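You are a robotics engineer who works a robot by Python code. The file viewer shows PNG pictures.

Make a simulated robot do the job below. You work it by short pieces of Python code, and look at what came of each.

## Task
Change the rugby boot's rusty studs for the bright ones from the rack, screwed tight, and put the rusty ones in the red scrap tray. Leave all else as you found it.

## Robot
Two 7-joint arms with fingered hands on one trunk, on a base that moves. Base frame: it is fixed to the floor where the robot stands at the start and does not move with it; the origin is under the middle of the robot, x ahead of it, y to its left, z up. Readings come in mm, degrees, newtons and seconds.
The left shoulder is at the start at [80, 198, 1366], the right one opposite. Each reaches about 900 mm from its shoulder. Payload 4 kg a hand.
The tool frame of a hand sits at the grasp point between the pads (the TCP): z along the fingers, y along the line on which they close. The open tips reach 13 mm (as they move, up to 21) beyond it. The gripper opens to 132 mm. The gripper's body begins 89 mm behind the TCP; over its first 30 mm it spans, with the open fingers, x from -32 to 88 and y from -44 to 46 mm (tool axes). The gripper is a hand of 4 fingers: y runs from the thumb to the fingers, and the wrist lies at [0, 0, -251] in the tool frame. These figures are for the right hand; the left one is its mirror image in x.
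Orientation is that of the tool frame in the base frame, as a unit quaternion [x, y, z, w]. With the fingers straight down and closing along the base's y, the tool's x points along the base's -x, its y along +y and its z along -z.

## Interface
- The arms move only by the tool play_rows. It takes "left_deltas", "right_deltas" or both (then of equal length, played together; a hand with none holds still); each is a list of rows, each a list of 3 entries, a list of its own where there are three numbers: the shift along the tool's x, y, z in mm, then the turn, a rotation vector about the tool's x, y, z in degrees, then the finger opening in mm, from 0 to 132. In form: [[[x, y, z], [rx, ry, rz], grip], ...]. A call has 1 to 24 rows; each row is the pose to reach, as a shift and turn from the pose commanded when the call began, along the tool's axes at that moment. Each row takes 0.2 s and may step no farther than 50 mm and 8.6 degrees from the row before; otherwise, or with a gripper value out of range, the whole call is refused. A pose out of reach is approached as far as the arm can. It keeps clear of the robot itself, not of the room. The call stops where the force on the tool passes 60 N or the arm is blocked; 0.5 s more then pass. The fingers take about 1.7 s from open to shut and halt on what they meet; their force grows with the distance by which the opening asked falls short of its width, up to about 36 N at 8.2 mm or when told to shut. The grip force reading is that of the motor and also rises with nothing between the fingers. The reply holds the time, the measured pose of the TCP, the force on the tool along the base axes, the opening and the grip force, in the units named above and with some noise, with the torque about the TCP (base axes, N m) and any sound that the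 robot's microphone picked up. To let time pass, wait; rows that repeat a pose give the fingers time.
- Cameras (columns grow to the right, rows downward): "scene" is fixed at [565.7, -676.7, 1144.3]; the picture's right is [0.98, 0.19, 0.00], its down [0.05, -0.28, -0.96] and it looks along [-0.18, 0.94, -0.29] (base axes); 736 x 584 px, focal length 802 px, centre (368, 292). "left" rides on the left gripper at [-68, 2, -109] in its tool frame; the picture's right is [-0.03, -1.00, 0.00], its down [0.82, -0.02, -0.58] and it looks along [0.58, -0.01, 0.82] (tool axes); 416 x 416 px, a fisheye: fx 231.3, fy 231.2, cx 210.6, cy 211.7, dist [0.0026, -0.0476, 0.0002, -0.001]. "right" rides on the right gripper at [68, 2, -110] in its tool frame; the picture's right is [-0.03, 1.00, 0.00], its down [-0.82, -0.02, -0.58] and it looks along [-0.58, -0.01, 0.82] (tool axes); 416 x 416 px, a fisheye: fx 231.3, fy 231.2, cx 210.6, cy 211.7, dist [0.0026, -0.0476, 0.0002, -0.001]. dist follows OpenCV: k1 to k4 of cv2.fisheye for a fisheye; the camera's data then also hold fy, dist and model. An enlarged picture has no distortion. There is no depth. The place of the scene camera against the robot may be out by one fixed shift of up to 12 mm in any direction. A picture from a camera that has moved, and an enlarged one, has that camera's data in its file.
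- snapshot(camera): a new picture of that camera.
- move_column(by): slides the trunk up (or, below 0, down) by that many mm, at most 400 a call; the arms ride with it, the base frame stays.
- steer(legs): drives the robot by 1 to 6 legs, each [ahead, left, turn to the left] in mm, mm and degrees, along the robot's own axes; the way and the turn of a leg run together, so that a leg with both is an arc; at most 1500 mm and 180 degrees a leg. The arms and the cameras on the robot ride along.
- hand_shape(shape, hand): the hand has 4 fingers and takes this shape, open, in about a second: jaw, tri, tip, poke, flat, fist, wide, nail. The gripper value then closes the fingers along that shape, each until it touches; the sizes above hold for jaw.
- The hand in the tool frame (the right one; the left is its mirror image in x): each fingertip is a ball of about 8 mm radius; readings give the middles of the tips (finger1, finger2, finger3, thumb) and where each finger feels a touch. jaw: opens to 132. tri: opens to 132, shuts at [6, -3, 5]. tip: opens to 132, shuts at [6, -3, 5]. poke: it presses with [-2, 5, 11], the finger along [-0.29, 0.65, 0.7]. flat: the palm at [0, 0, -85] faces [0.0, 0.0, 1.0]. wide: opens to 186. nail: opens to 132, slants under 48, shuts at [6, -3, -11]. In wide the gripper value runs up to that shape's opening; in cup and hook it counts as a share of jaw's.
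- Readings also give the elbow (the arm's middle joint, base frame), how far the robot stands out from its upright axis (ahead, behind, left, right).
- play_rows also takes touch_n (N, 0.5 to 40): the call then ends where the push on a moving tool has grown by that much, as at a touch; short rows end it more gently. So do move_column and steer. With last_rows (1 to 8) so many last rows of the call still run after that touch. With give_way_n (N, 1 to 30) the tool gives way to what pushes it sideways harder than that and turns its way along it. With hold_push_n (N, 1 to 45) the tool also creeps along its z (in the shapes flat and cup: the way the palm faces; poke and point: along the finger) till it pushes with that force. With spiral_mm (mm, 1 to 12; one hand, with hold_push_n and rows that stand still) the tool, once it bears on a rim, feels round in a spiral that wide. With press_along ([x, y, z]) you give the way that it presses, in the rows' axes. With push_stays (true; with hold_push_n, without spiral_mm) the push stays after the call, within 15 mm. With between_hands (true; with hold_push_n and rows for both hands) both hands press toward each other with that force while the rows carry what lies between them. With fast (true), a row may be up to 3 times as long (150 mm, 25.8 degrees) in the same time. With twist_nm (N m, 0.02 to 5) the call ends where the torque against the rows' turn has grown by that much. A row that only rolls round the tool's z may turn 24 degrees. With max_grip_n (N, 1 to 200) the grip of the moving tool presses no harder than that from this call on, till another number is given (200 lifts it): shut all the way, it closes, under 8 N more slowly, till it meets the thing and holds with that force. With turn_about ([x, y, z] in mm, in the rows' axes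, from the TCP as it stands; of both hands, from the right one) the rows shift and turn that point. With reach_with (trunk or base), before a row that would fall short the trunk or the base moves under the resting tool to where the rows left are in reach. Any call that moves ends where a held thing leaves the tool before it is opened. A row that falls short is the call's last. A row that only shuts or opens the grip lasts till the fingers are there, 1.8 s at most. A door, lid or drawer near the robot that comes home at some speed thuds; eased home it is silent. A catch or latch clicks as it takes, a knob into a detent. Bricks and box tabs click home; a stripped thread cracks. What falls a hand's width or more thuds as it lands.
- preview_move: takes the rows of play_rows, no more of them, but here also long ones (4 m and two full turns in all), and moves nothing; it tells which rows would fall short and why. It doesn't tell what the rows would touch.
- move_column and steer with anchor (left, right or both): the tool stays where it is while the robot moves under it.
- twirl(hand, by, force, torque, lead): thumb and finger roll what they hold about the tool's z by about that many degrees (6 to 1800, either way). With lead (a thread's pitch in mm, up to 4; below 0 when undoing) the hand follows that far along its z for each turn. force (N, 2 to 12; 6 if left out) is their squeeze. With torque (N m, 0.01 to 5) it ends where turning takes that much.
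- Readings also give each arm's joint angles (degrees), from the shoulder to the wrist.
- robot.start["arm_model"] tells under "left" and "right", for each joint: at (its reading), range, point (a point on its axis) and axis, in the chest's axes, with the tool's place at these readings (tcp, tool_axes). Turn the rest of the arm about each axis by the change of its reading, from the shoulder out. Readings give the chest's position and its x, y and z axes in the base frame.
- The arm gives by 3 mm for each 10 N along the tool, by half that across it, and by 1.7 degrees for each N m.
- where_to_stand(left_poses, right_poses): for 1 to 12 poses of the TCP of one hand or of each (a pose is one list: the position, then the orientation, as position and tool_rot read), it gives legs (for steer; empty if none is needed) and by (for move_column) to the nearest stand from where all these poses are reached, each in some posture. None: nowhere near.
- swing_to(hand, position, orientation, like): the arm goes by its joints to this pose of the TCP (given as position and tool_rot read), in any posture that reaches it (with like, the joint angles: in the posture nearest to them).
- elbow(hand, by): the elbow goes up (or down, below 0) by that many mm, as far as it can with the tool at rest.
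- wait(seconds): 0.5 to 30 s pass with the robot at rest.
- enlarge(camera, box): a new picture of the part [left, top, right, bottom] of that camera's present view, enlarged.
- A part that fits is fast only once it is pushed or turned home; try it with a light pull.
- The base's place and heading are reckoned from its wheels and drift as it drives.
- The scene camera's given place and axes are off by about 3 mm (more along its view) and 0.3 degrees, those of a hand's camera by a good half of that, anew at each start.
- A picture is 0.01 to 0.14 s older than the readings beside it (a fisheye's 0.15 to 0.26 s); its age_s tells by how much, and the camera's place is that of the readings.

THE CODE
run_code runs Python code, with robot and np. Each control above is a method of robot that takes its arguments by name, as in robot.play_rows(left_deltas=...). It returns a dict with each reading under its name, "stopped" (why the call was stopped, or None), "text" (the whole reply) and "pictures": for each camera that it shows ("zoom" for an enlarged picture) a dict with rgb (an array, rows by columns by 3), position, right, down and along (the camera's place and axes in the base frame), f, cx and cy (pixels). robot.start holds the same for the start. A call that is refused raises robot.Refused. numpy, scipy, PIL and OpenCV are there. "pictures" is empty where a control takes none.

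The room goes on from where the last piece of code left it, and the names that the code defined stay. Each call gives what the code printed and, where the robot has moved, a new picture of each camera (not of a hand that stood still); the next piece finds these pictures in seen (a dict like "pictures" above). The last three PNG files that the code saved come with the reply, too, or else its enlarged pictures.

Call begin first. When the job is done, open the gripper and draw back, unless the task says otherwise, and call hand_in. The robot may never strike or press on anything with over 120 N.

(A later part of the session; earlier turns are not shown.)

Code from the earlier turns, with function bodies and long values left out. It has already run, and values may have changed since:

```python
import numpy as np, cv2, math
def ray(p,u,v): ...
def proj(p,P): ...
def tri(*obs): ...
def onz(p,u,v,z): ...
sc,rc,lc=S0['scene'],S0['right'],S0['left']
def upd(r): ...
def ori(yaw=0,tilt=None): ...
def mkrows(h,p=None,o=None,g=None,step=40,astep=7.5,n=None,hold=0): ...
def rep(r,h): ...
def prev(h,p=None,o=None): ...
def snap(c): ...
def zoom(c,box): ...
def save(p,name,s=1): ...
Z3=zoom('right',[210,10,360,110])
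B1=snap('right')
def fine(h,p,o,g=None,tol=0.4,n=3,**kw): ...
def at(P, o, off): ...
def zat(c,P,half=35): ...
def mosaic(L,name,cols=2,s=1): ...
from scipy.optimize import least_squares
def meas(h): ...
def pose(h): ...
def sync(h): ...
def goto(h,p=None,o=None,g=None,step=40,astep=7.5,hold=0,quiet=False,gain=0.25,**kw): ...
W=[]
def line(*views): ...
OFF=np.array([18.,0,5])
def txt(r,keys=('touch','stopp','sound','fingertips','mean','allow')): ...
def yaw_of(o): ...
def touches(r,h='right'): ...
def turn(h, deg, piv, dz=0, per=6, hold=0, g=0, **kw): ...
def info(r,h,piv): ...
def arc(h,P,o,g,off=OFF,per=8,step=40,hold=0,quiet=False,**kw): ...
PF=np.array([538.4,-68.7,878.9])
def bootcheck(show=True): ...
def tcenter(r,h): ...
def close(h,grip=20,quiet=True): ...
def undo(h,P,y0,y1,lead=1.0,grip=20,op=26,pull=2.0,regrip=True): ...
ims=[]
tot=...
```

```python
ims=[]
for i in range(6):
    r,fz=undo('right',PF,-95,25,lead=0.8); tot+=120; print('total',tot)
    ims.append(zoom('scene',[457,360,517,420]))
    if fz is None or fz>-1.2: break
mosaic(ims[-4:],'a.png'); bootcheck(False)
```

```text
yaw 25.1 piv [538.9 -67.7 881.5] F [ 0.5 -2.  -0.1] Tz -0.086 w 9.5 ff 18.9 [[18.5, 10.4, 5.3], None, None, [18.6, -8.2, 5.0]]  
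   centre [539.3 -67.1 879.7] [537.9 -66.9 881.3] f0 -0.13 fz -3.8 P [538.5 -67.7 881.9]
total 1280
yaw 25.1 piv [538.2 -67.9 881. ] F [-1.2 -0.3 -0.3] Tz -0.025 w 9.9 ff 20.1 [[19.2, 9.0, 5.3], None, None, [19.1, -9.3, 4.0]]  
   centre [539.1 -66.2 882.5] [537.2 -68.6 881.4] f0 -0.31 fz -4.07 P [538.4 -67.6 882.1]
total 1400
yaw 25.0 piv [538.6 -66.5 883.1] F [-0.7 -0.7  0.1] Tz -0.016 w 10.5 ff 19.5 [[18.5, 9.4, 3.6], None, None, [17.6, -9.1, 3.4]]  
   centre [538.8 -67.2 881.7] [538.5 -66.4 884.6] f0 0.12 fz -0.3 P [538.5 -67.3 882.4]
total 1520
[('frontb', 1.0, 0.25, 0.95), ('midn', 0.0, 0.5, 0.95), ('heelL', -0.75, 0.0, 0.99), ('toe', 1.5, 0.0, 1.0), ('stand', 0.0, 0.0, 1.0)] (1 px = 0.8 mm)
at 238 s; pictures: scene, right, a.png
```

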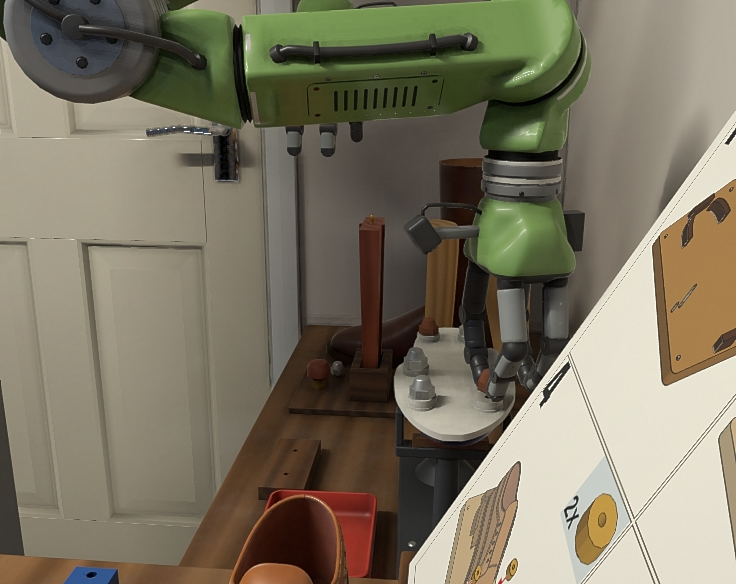

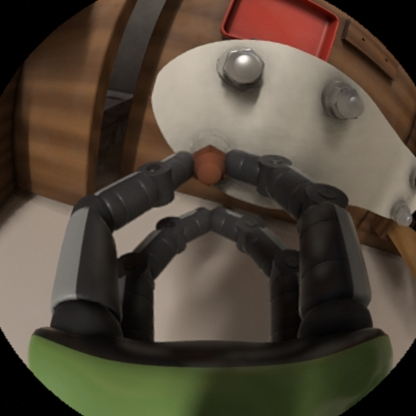

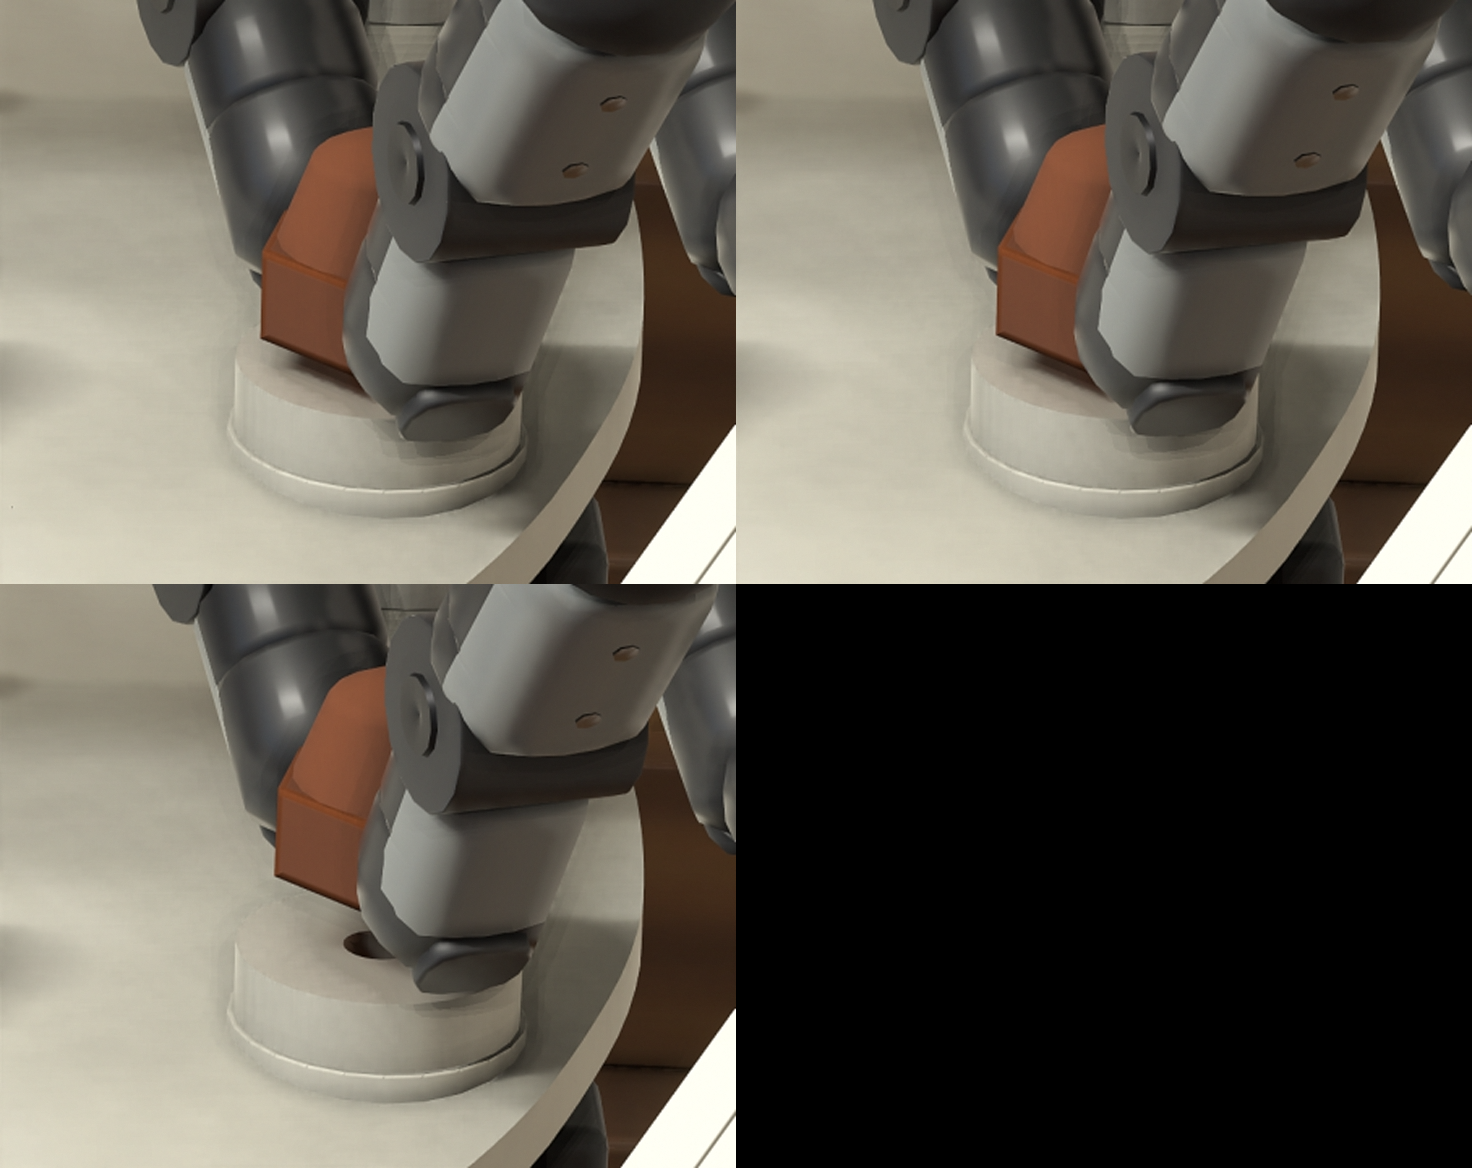

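```python
r=arc('right',PF+[0,0,12],None,0,step=3)
r=arc('right',PF+[0,0,90],None,0,step=20)
REFGRIP=zoom('right',[175,125,245,195]); save(REFGRIP,'b.png',2)
r=arc('right',PF+[0,0,120],ori(95),0,step=20,hold=2)
Pst=PF+[0,0,120]
Zs=zat('scene',Pst+[4,-3,0],30); save(Zs,'a.png',1.3)
Hf=zat('right',[538.5,-67.5,872],30); save(Hf,'c.png',1.5)
```

```text
yaw 24.8 piv [538.6 -67.5 893.1] F [-0.7  0.8 -1. ] Tz 0.038 w 10.5 ff 20.2 [[19.2, 8.5, 3.8], None, None, [17.1, -9.3, 3.9]]  
yaw 24.7 piv [538.3 -68.6 972.6] F [ 0.4 -0.4 -0.2] Tz -0.010 w 10.5 ff 19.8 [[18.4, 8.9, 4.0], None, None, [17.7, -9.3, 3.4]]  
yaw 95.3 piv [ 538.6  -67.2 1002.8] F [-0.5 -0.3  0.1] Tz 0.029 w 10.5 ff 20.0 [[18.2, 9.5, 4.0], None, None, [17.9, -9.3, 3.6]]
at 243 s; pictures: scene, right, b.png, a.png, c.png
```

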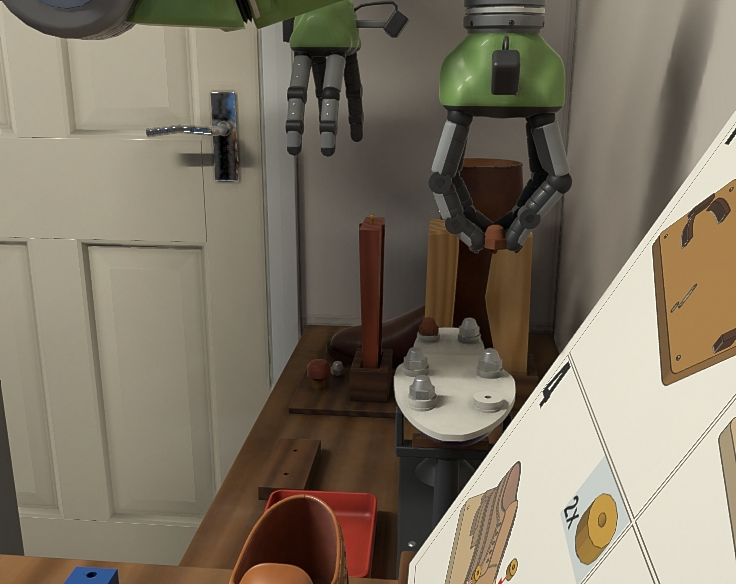

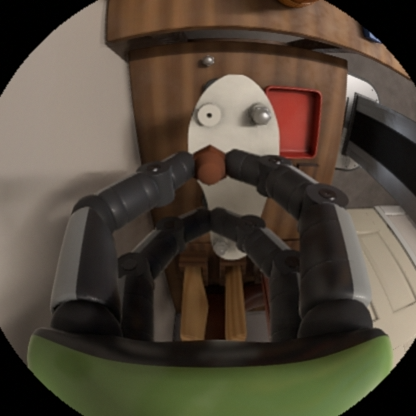

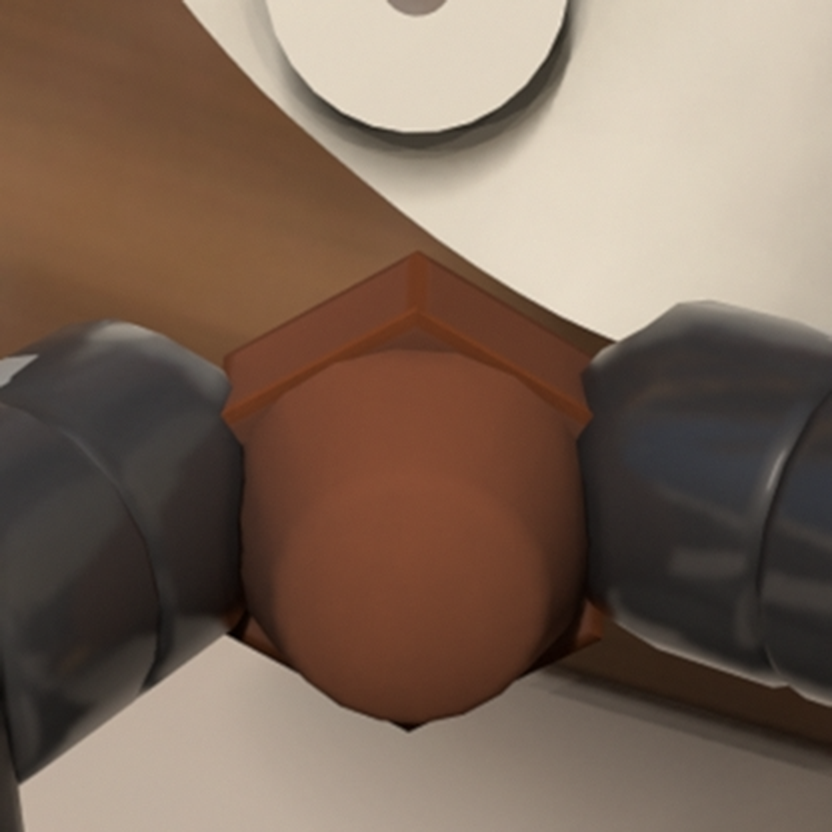

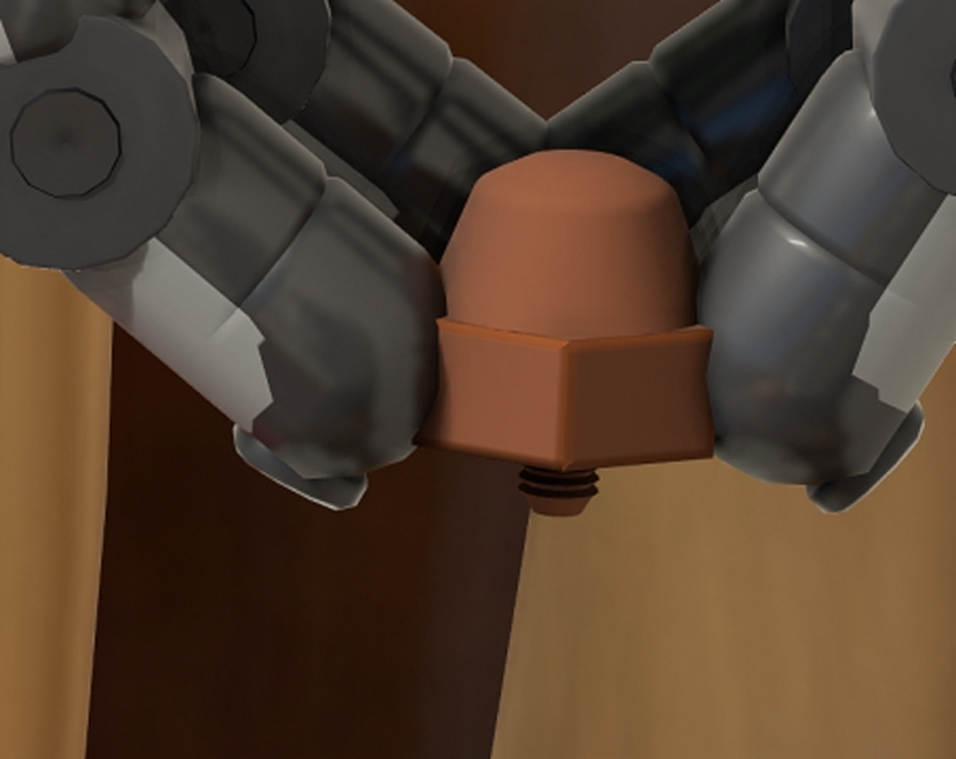

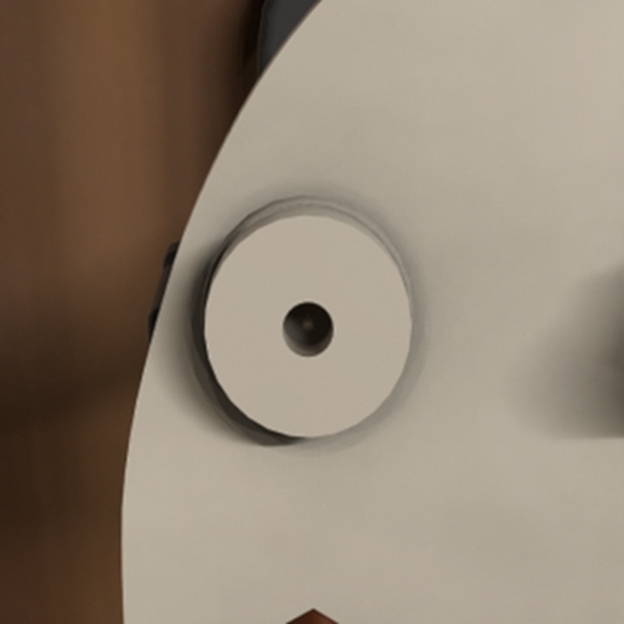

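```python
r=arc('right',[365,-45,1000],ori(60),0,step=25)
print(r['right_joint angles'],r['right_elbow'])
prev('right',at([365,-45,695],ori(60),OFF),ori(60))
T1=snap('right')
```

```text
yaw 60.0 piv [364.7 -44.7 999. ] F [-0.1  0.5 -0.2] Tz 0.006 w 10.5 ff 20.6 [[18.1, 9.3, 4.5], None, None, [18.0, -8.7, 4.0]]  
[-29.9, -27.5, 61.2, 80.4, 116.9, 151.5, -3.2] [120.8, -176.3, 1161.6]
every row is in reach
right fingertips at the last pose, as now bent (base frame): [[353.0, -38.0, 696.0], [380.0, -12.0, 696.0], [387.0, -16.0, 696.0], [377.0, -52.0, 696.0]]
at 245 s; pictures: scene, right
```

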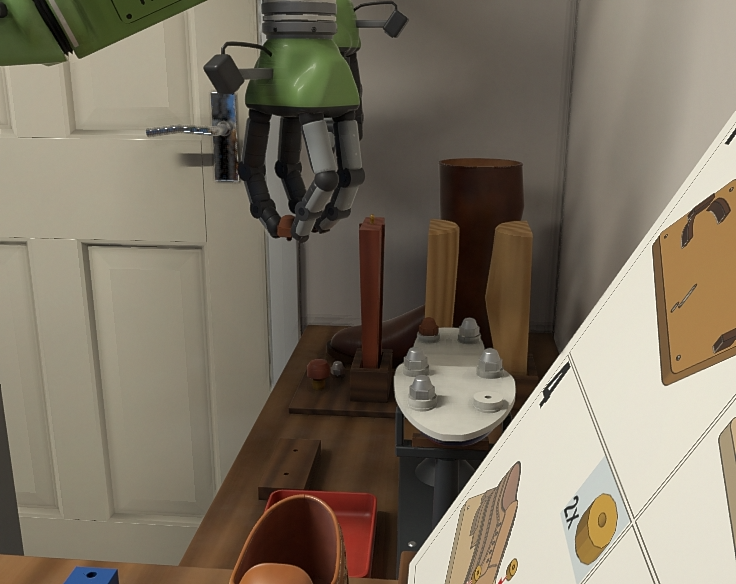

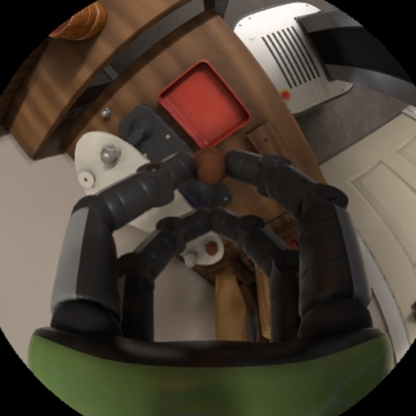

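```python
r=arc('right',[370,-45,880],ori(70),0,step=25,touch_n=8)
T2=snap('right')
r=arc('right',[370,-45,770],ori(70),0,step=25,touch_n=5)
T3=snap('right'); print(r['right_joint angles'],r['right_elbow'],r['trunk travel left (down, up)'])
save(T2,'a.png',2); save(T3,'b.png',2)
```

```text
yaw 69.8 piv [369.9 -45.8 878.9] F [0.  0.3 0.5] Tz 0.002 w 10.5 ff 19.6 [[19.0, 8.7, 3.3], None, None, [18.4, -9.1, 3.8]]  
yaw 69.8 piv [367.8 -42.9 771. ] F [0.1 1.  0. ] Tz -0.035 w 10.5 ff 19.4 [[18.9, 8.2, 4.5], None, None, [18.1, -8.6, 3.9]]  
[-30.2, -9.0, 20.8, 69.2, 150.4, 96.9, 21.0] [116.6, -176.5, 1110.2] [-841.0, -1.0]
at 256 s; pictures: scene, right, a.png, b.png
```

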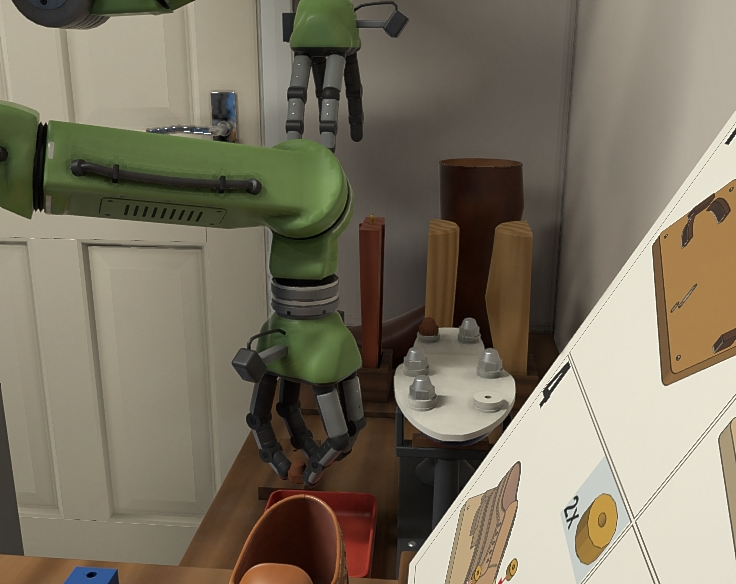

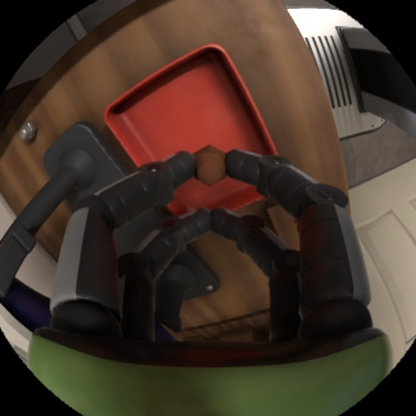

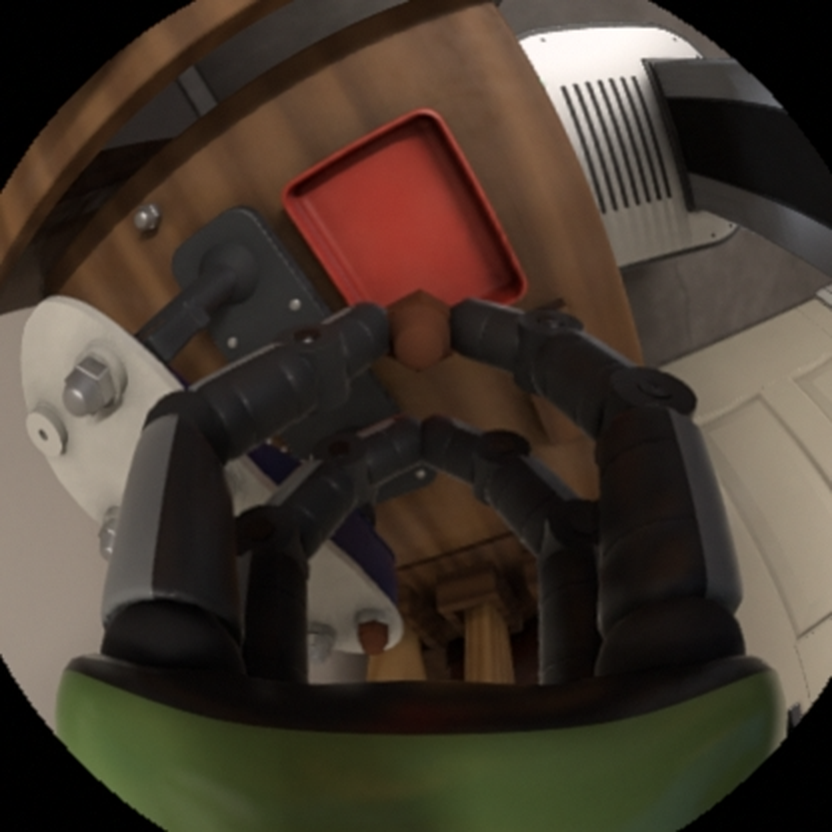

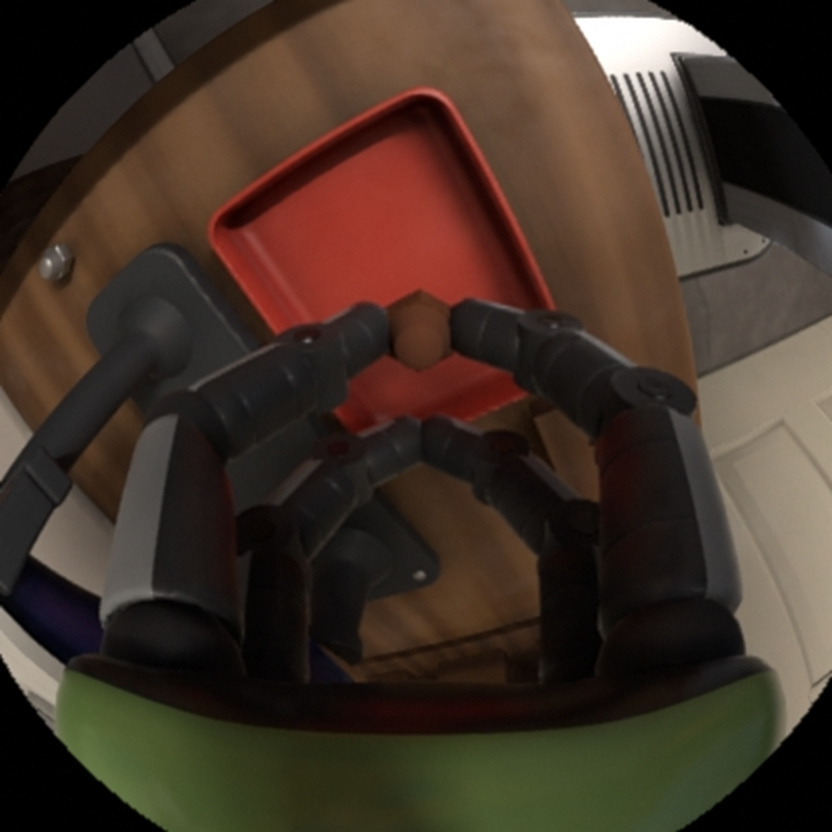

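```python
L2a=zoom('right',[0,102,60,162]); save(L2a,'a.png',1.5)
print('tray corners',tri((T2,285/2,197/2),(T3,210/2,230/2),(B1,229,92)),tri((T2,428/2,110/2),(T3,430/2,88/2),(B1,221,33)))
print('L2',tri((T2,147/2,217/2),(T3,56/2,262/2),(W[1][0],629-416,241),(W[3][0],621-416,631-416)))
r=arc('right',[375,-55,720],ori(80),0,step=10,touch_n=3)
r=arc('right',[375,-55,699],None,0,step=2,touch_n=2)
if not r['stopped']: r=arc('right',[375,-55,680],None,0,step=1,touch_n=2)
```

```text
tray corners (array([442.5, -95.5, 704.8]), array([1.1, 0.2, 0.9])) (array([ 341.6, -107.6,  740.8]), array([1.3, 1.8, 2.6]))
L2 (array([ 545.1, -136.7,  692.2]), array([2.7, 1.3, 0.6, 2.2]))
yaw 79.9 piv [374.6 -55.1 720.7] F [-0.2  0.5 -0.4] Tz 0.025 w 10.5 ff 20.1 [[18.8, 8.5, 3.8], None, None, [18.2, -8.5, 4.0]]  
yaw 80.0 piv [374.2 -56.  698.6] F [ 1.   0.1 -1.4] Tz -0.017 w 10.5 ff 20.2 [[18.9, 8.7, 3.5], None, None, [17.9, -9.4, 3.6]]  
yaw 80.0 piv [376.5 -55.1 694.2] F [-0.6 -0.2  0.9] Tz 0.020 w 10.6 ff 20.4 [[18.4, 8.6, 3.4], None, None, [17.4, -8.7, 5.2]] stopped in row 8 (right hand): the force on the tool changed by as much as was asked; the commanded pose now lies on the row's line, as far along as the tool got
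at 263 s; pictures: scene, right, a.png
```

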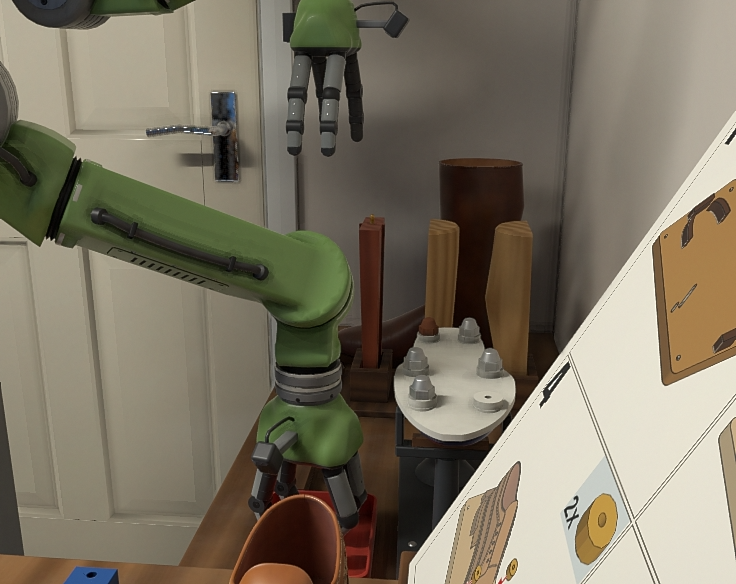

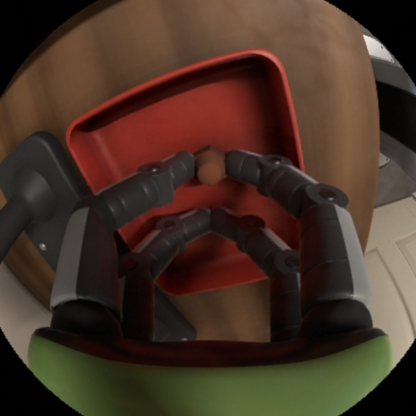

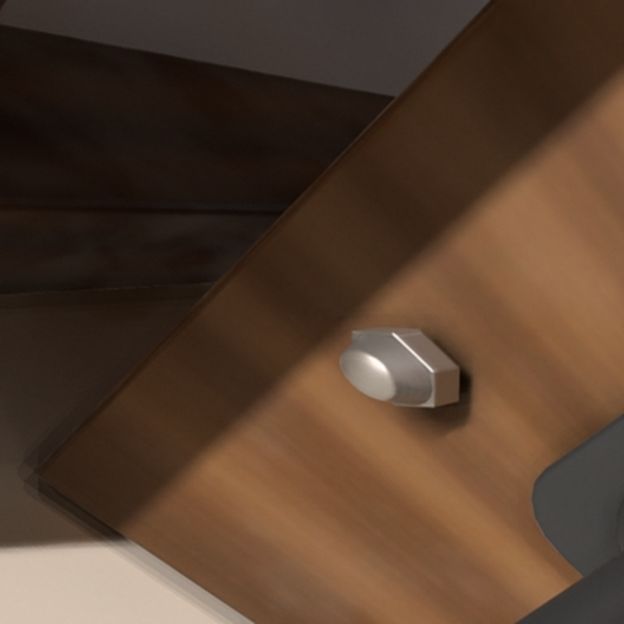

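```python
r=arc('right',None,None,28,hold=4)
r=arc('right',[375,-55,740],None,28,step=10)
T4=snap('right'); save(T4,'a.png',2)
r=arc('right',[375,-45,980],None,28,step=30)
```

```text
yaw 80.0 piv [376.5 -54.7 693.8] F [ 0.4 -0.1  0.2] Tz 0.033 w 27.4 ff 0.0 [[21.7, 46.4, -9.4], None, None, None]  
yaw 80.0 piv [374.3 -54.7 741.7] F [ 0.2  0.1 -0.4] Tz -0.013 w 27.3 ff 0.0 None  
yaw 80.0 piv [374.  -46.7 978.7] F [-0.2 -0.3 -0.2] Tz -0.007 w 27.3 ff 0.1 None
at 269 s; pictures: scene, right, a.png
```

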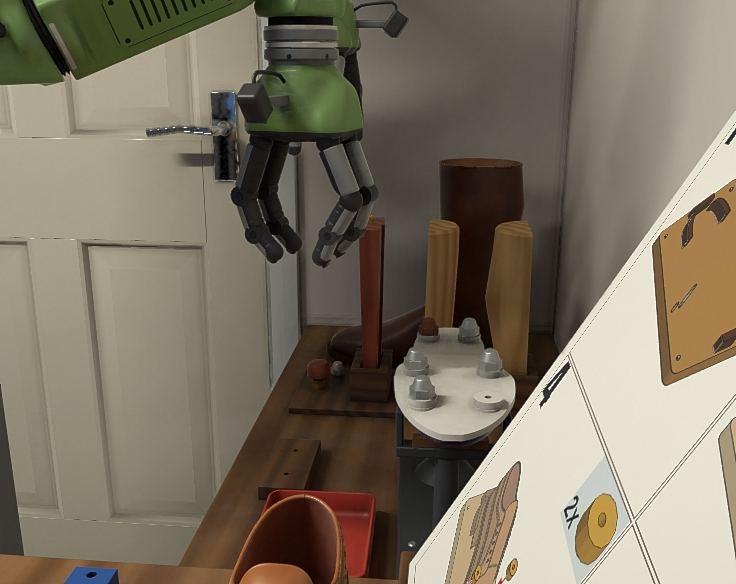

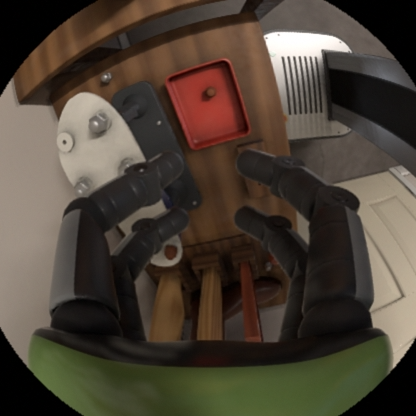

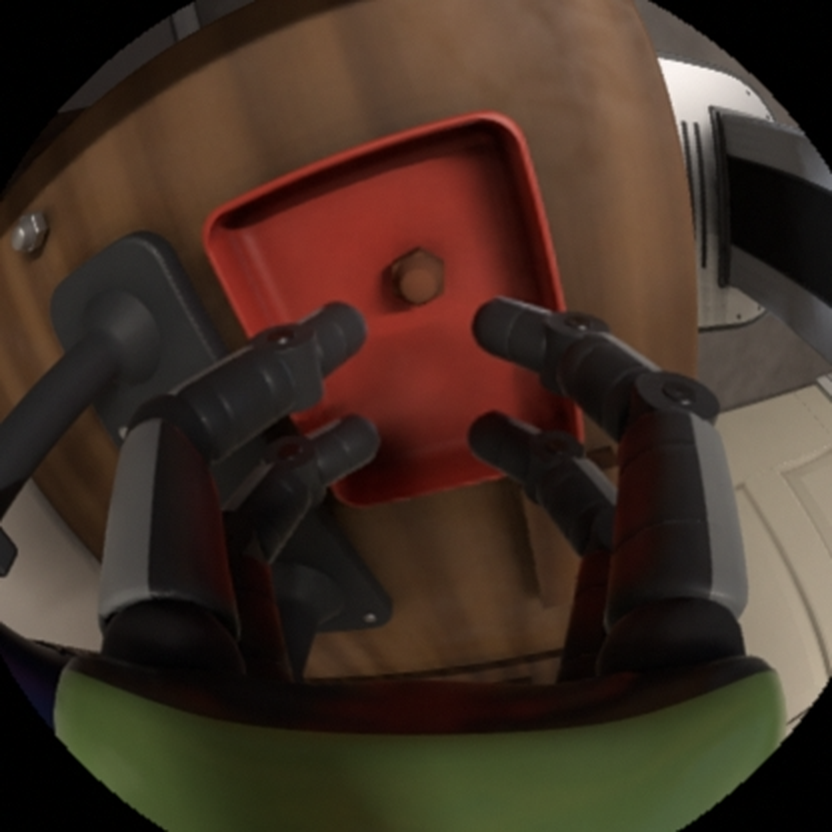

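```python
sync('left')
r=upd(robot.hand_shape(shape='tip',hand='left'))
r=goto('left',[330,380,1030],ori(0),g=100,step=25)
print(r['left_joint angles'],r['left_elbow'])
G1=snap('left'); G1z=zoom('left',[120,10,300,190])
r=goto('left',[270,440,1020],ori(0),g=100,step=25)
print(r['left_joint angles'],r['left_elbow'])
G2=snap('left'); G2z=zoom('left',[160,0,340,180])
save(G1z,'a.png',2); save(G2z,'b.png',2)
```

```text
SHORT [   3.  -156.9   19.9]
left t 270.4 stop None p [333.0, 223.1, 1049.9] q [0.0, 1.0, 0.0, -0.001] F [-0.9, 0.9, 0.2] T [0.0, 0.0, 0.02] w 113.3 ff 3.3
[5.7, -60.8, 87.0, 86.8, 60.8, -148.8, 145.1] [41.2, 196.1, 1216.2]
SHORT [  63.  -216.9   29.9]
left t 271.2 stop None p [333.0, 223.1, 1049.9] q [0.0, 1.0, 0.0, -0.001] F [1.0, 0.2, 1.0] T [0.01, 0.02, 0.02] w 95.5 ff 0.1
[5.7, -60.8, 87.0, 86.8, 60.8, -148.8, 145.1] [41.2, 196.1, 1216.2]
at 271 s; pictures: scene, left, a.png, b.png
```

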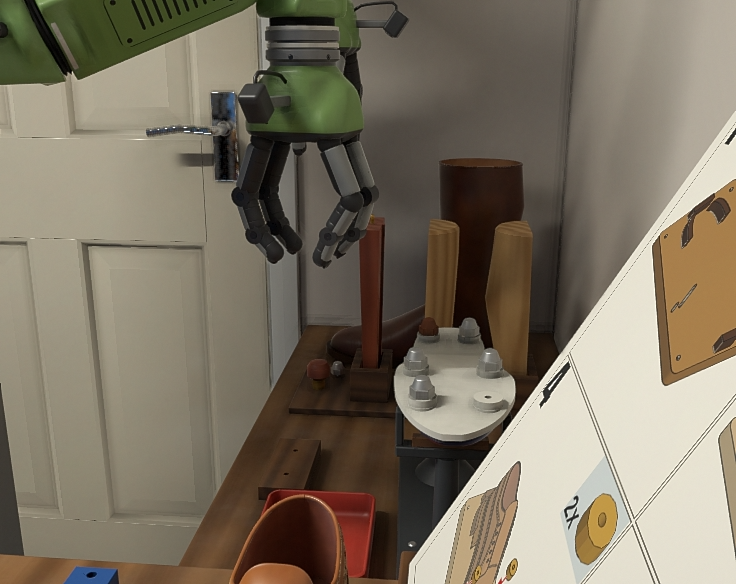

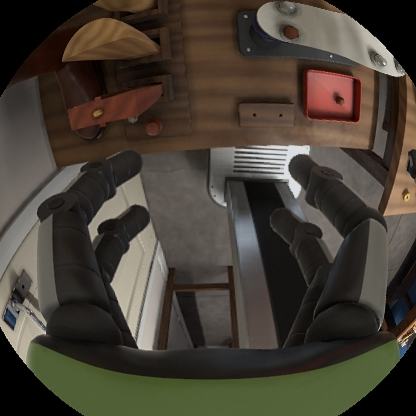

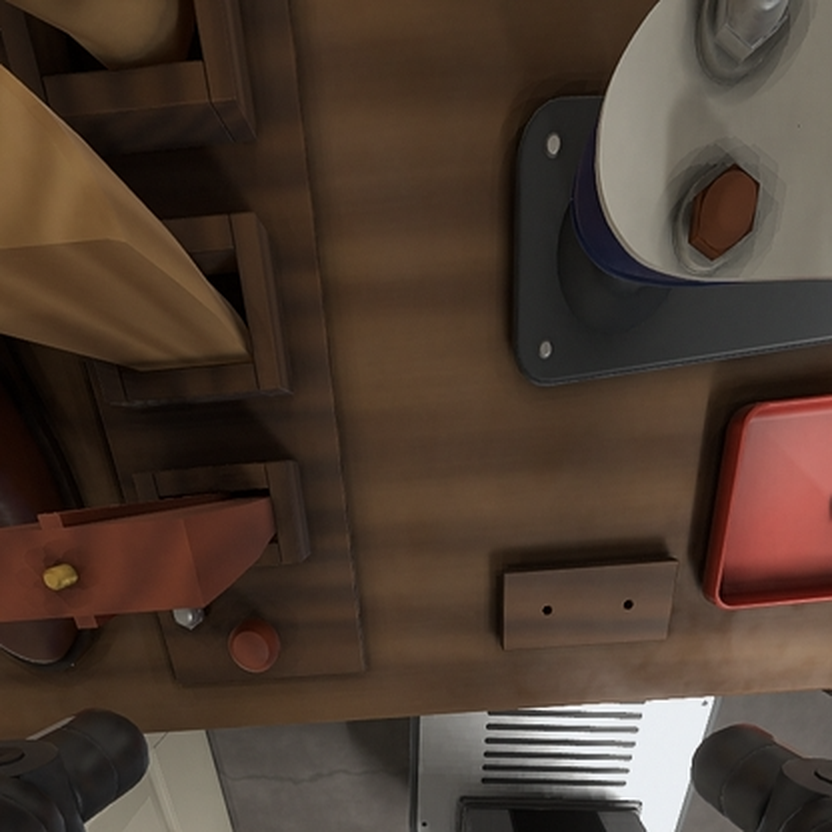

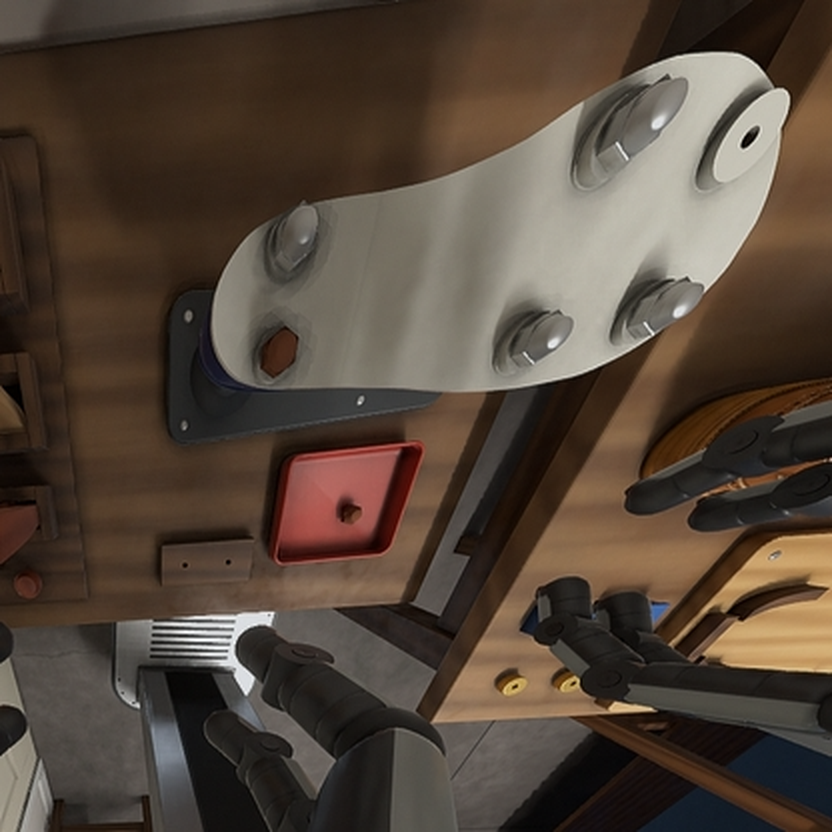

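```python
print(r['stopped']); 
prev('left',[330,380,1030]); prev('left',[333,223,1000]); prev('left',[380,260,1030]); prev('left',[330,300,1000])
```

```text
None
left hand would fall short: row 1, 2, 3, 4 (row 1: the arm would meet the robot's body; short by 40.0 mm and 0.0 degrees; another posture of the arm reaches the last pose; with reach_with the robot looks for a place from which the rows are in reach)
left fingertips at the last pose, as now bent (base frame): [[349.0, 437.0, 1024.0], [313.0, 437.0, 1024.0], [313.0, 325.0, 1024.0], [349.0, 323.0, 1025.0]]
every row is in reach
left fingertips at the last pose, as now bent (base frame): [[352.0, 280.0, 994.0], [316.0, 280.0, 994.0], [316.0, 168.0, 994.0], [352.0, 166.0, 995.0]]
left hand would fall short: row 1, 2 (row 1: the arm would meet the robot's body; short by 30.0 mm and 0.0 degrees; another posture of the arm reaches the last pose; with reach_with the robot looks for a place from which the rows are in reach)
left fingertips at the last pose, as now bent (base frame): [[399.0, 317.0, 1024.0], [363.0, 317.0, 1024.0], [363.0, 205.0, 1024.0], [399.0, 203.0, 1025.0]]
left hand would fall short: row 1, 2, 3 (row 1: the arm would meet the robot's body; short by 31.0 mm and 0.0 degrees; another posture of the arm reaches the last pose; with reach_with the robot looks for a place from which the rows are in reach)
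left fingertips at the last pose, as now bent (base frame): [[349.0, 357.0, 994.0], [313.0, 357.0, 994.0], [313.0, 245.0, 994.0], [349.0, 243.0, 995.0]]
at 271 s; pictures: scene
```

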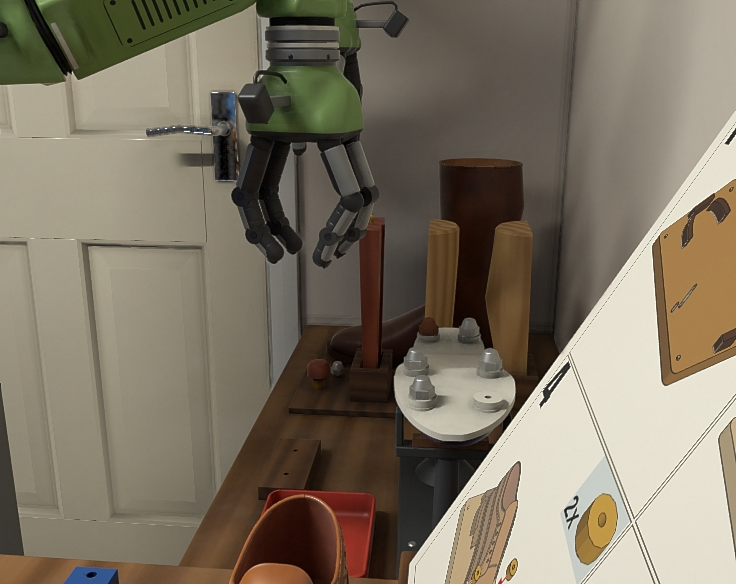

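```python
def z2s(Z,u,v): # pixel in an enlarged picture -> obs
    return (Z,u,v)
pts=[([538.5,-67.5,880.5+121.5],(Zs,567/1.3,330/1.3))]
obs=[(np.array([538.6,-67.2,1002.8+1.5]),Zs,572/1.3,322/1.3),
     (np.array([465.4,127.9,869.5]),sc,429.3,319.5),
     (np.array([507,127.5,870.5]),sc,469.7,320.5),
     (np.array([484,-75.1,888]),sc,419.3,377.5),
     (np.array([539,-68.7,889]),sc,488,380),
     (np.array([471.5,-21.7,692.4]),sc,411.5,544)]
def res(x):
    out=[]
    for P,p,u,v in obs:
        q=dict(p); q['position']=np.array(p['position'])+x
        o,d=ray(q,u,v); w=P-o; out+=list(w-(w@d)*d)
    return out+list(x*0.05)
s=least_squares(res,np.zeros(3)); SOFF=s.x; print(SOFF,np.array(res(SOFF))[:-3].reshape(-1,3))
def fs(p):
    q=dict(p); q['position']=np.array(p['position'])+SOFF; return q
scf=fs(sc)
print('pin top',tri((scf,372,215),(G1z,55/2,578/2),(lc,46,126)))
print('L1',tri((scf,337.3,362.5),(lc,115,124),(Z3,321,189)))
print('knob top',tri((scf,317,362),(G1z,250/2,648/2),(Z3,311,167)))
print('wedge top near L',tri((scf,360,224),(G1z,200/2,608/2)))
print('wedge top near R',tri((scf,380,225),(G1z,186/2,520/2)))
print('wood1 top near L',tri((scf,428,228),(G1z,2/2,335/2)))
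print('rack holes',tri((scf,300,450),(G1z,547/2,609/2),(Z3,157,204)),tri((scf,292,474),(G1z,628/2,604/2),(Z3,123,210)))
print('board corner near',tri((scf,289,407),(G1z,362/2,668/2),(Z3,246,160)))
```

```text
[-9.3 -4.1  0.5] [[ 0.4 -0.2 -0.7]
 [-1.3 -0.   0.3]
 [-2.6 -0.3 -0.4]
 [ 1.8  0.3  0.1]
 [ 1.4  0.6  1.4]
 [ 0.2 -0.4 -0.7]]
pin top (array([365.4, 341.7, 936.7]), array([1.3, 0.7, 1.3]))
L1 (array([306. , 378.5, 709.7]), array([0.5, 1.5, 1.9]))
knob top (array([287.5, 333.6, 723.8]), array([2.3, 3.8, 4.4]))
wedge top near L (array([357.3, 296.9, 933.4]), array([0.1, 0.1]))
wedge top near R (array([382.9, 296.9, 933.2]), array([0., 0.]))
wood1 top near L (array([432.2, 346.8, 919.8]), array([5.8, 5.8]))
rack holes (array([314.8, 134.8, 696.6]), array([2.9, 0.7, 3.2])) (array([320.3,  80. , 696.6]), array([3.6, 1.1, 3.1]))
board corner near (array([266.7, 262.2, 686.5]), array([1.6, 2.7, 3. ]))
at 271 s; pictures: none, as the robot has not moved
```

```python
r=goto('left',[333,223,1000],ori(0),g=100,step=25)
print(r['left_joint angles'],r['left_elbow'])
r=upd(robot.elbow(hand='left',by=-30)); print(r['left_joint angles'],r['left_elbow'],r['stopped']); sync('left')
prev('left',[420,223,1000]); prev('left',[400,300,1000]); prev('left',[330,380,1000])
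```

```text
left t 272.7 stop None p [332.5, 223.3, 998.8] q [0.0, 1.0, 0.0, -0.001] F [-0.7, -0.5, -1.0] T [0.02, -0.01, -0.01] w 99.8 ff 0.1
[5.8, -55.0, 74.5, 88.5, 52.8, -138.5, 137.0] [33.8, 191.5, 1190.8]
[5.8, -50.0, 68.5, 94.7, 61.0, -149.1, 145.2] [40.8, 194.4, 1163.4] None
every row is in reach
left fingertips at the last pose, as now bent (base frame): [[439.0, 282.0, 993.0], [403.0, 282.0, 993.0], [403.0, 166.0, 993.0], [439.0, 166.0, 994.0]]
every row is in reach
left fingertips at the last pose, as now bent (base frame): [[419.0, 359.0, 993.0], [383.0, 359.0, 993.0], [383.0, 243.0, 993.0], [419.0, 243.0, 994.0]]
left hand would fall short: row 1, 2, 3, 4 (row 1: the arm would meet the robot's body; short by 37.0 mm and 0.0 degrees; another posture of the arm reaches the last pose; with reach_with the robot looks for a place from which the rows are in reach)
left fingertips at the last pose, as now bent (base frame): [[349.0, 439.0, 993.0], [313.0, 439.0, 993.0], [313.0, 323.0, 993.0], [349.0, 323.0, 994.0]]
at 274 s; pictures: scene, left
```

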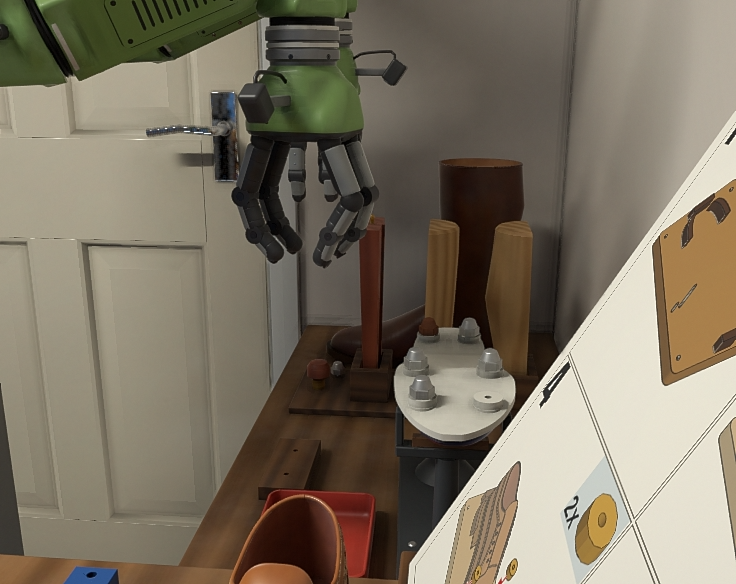

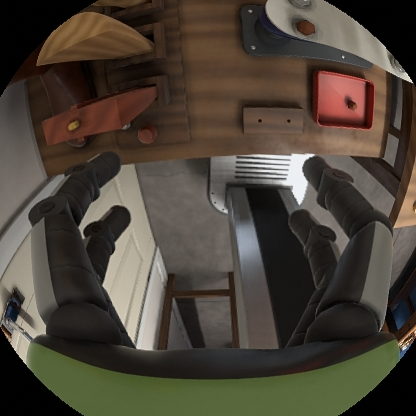

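```python
r=goto('left',[400,300,1005],ori(0),g=100,step=25); print(r['left_joint angles'],r['left_elbow'])
G3=snap('left')
prev('left',[330,385,1005])
r=goto('left',[330,385,1005],ori(0),g=100,step=25); print(r['left_joint angles'],r['left_elbow'])
G4=snap('left'); G4z=zoom('left',[120,20,300,200]); save(G4z,'a.png',2); save(G3,'b.png',2)
```

```text
left t 274.8 stop stopped in row 2 (left hand): the arm was blocked (arm near the robot's body); the commanded pose is now the measured one p [334.5, 224.9, 997.4] q [0.0, 1.0, 0.0, 0.0] F [0.4, 0.9, -0.7] T [-0.01, -0.02, 0.02] w 99.8 ff 0.1
[6.0, -45.4, 64.0, 98.8, 71.5, -161.0, 155.5] [48.7, 193.9, 1142.9]
left hand would fall short: row 1, 2, 3, 4, 5 (row 1: the arm would meet the robot's body; short by 29.0 mm and 0.0 degrees; another posture of the arm reaches the last pose; with reach_with the robot looks for a place from which the rows are in reach)
left fingertips at the last pose, as now bent (base frame): [[349.0, 443.0, 1001.0], [313.0, 443.0, 1001.0], [313.0, 327.0, 1001.0], [349.0, 327.0, 1002.0]]
SHORT [   5.1 -157.    -5.4]
left t 276.0 stop None p [335.1, 228.0, 999.6] q [0.0, 1.0, 0.0, 0.0] F [-0.1, 0.2, 0.1] T [0.04, -0.01, -0.02] w 99.8 ff 0.0
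[6.7, -45.7, 64.7, 98.5, 71.8, -161.3, 155.1] [47.3, 194.4, 1142.2]
at 276 s; pictures: scene, left, a.png, b.png
```

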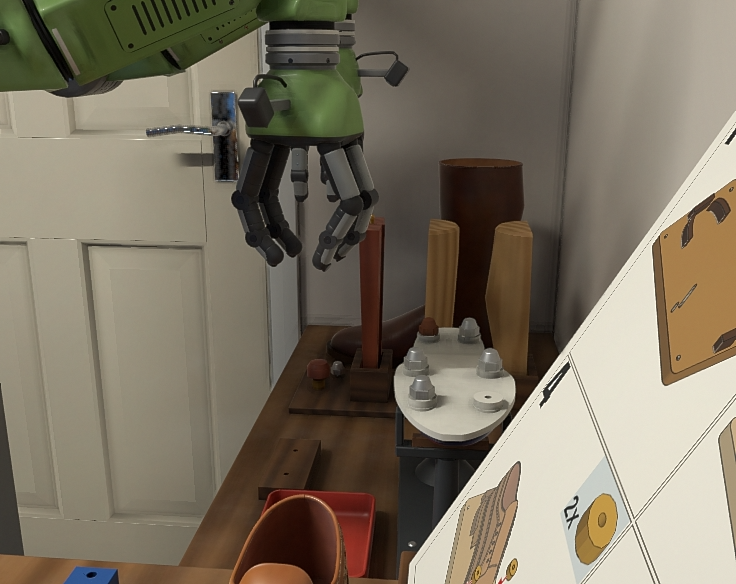

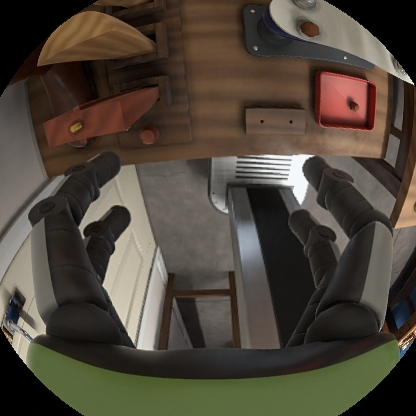

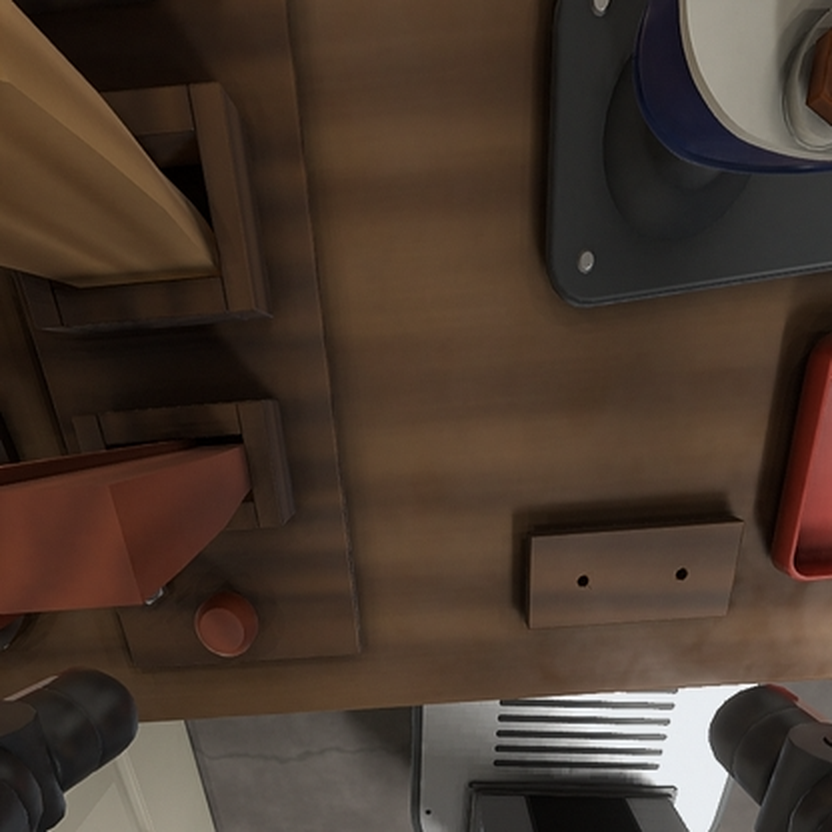

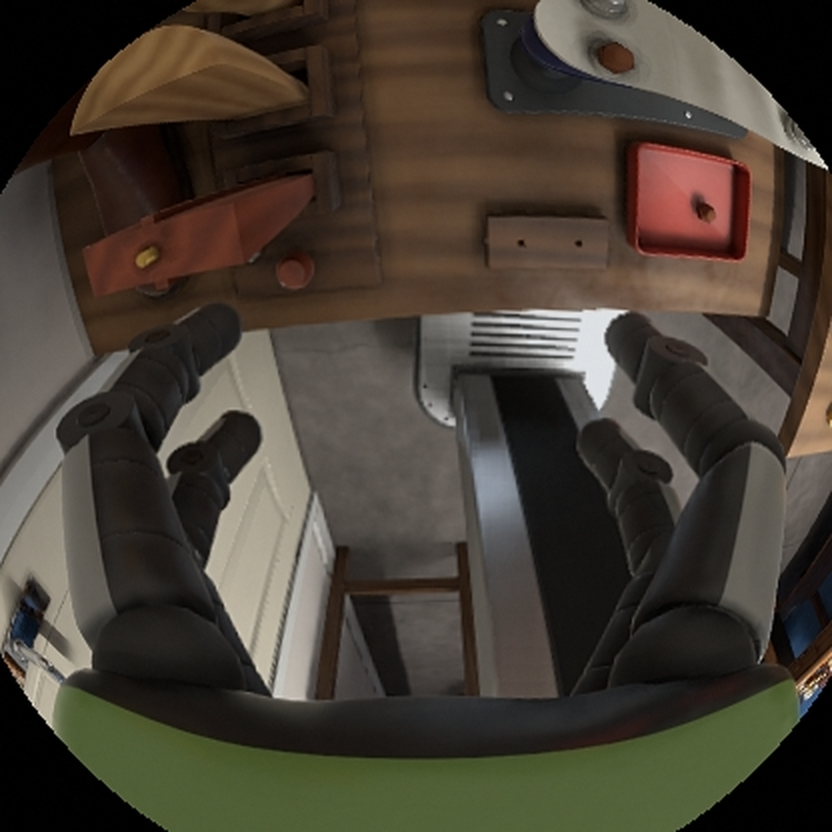

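```python
sync('left'); sync('right')
r=goto('left',[440,222,1005],ori(0),g=100,step=20); print(r['left_joint angles'],r['left_elbow'])
G3=snap('left')
prev('left',[400,330,1005]);
```

```text
left t 277.8 stop None p [439.8, 221.5, 1003.4] q [0.0, 1.0, 0.0, -0.001] F [0.0, -0.4, 1.0] T [0.0, -0.02, 0.01] w 99.8 ff 0.0
[3.9, -28.7, 72.6, 67.6, 58.1, -145.5, 144.2] [143.0, 201.7, 1176.8]
every row is in reach
left fingertips at the last pose, as now bent (base frame): [[418.0, 388.0, 1000.0], [382.0, 388.0, 1000.0], [382.0, 272.0, 1000.0], [418.0, 272.0, 1001.0]]
at 278 s; pictures: scene, left
```

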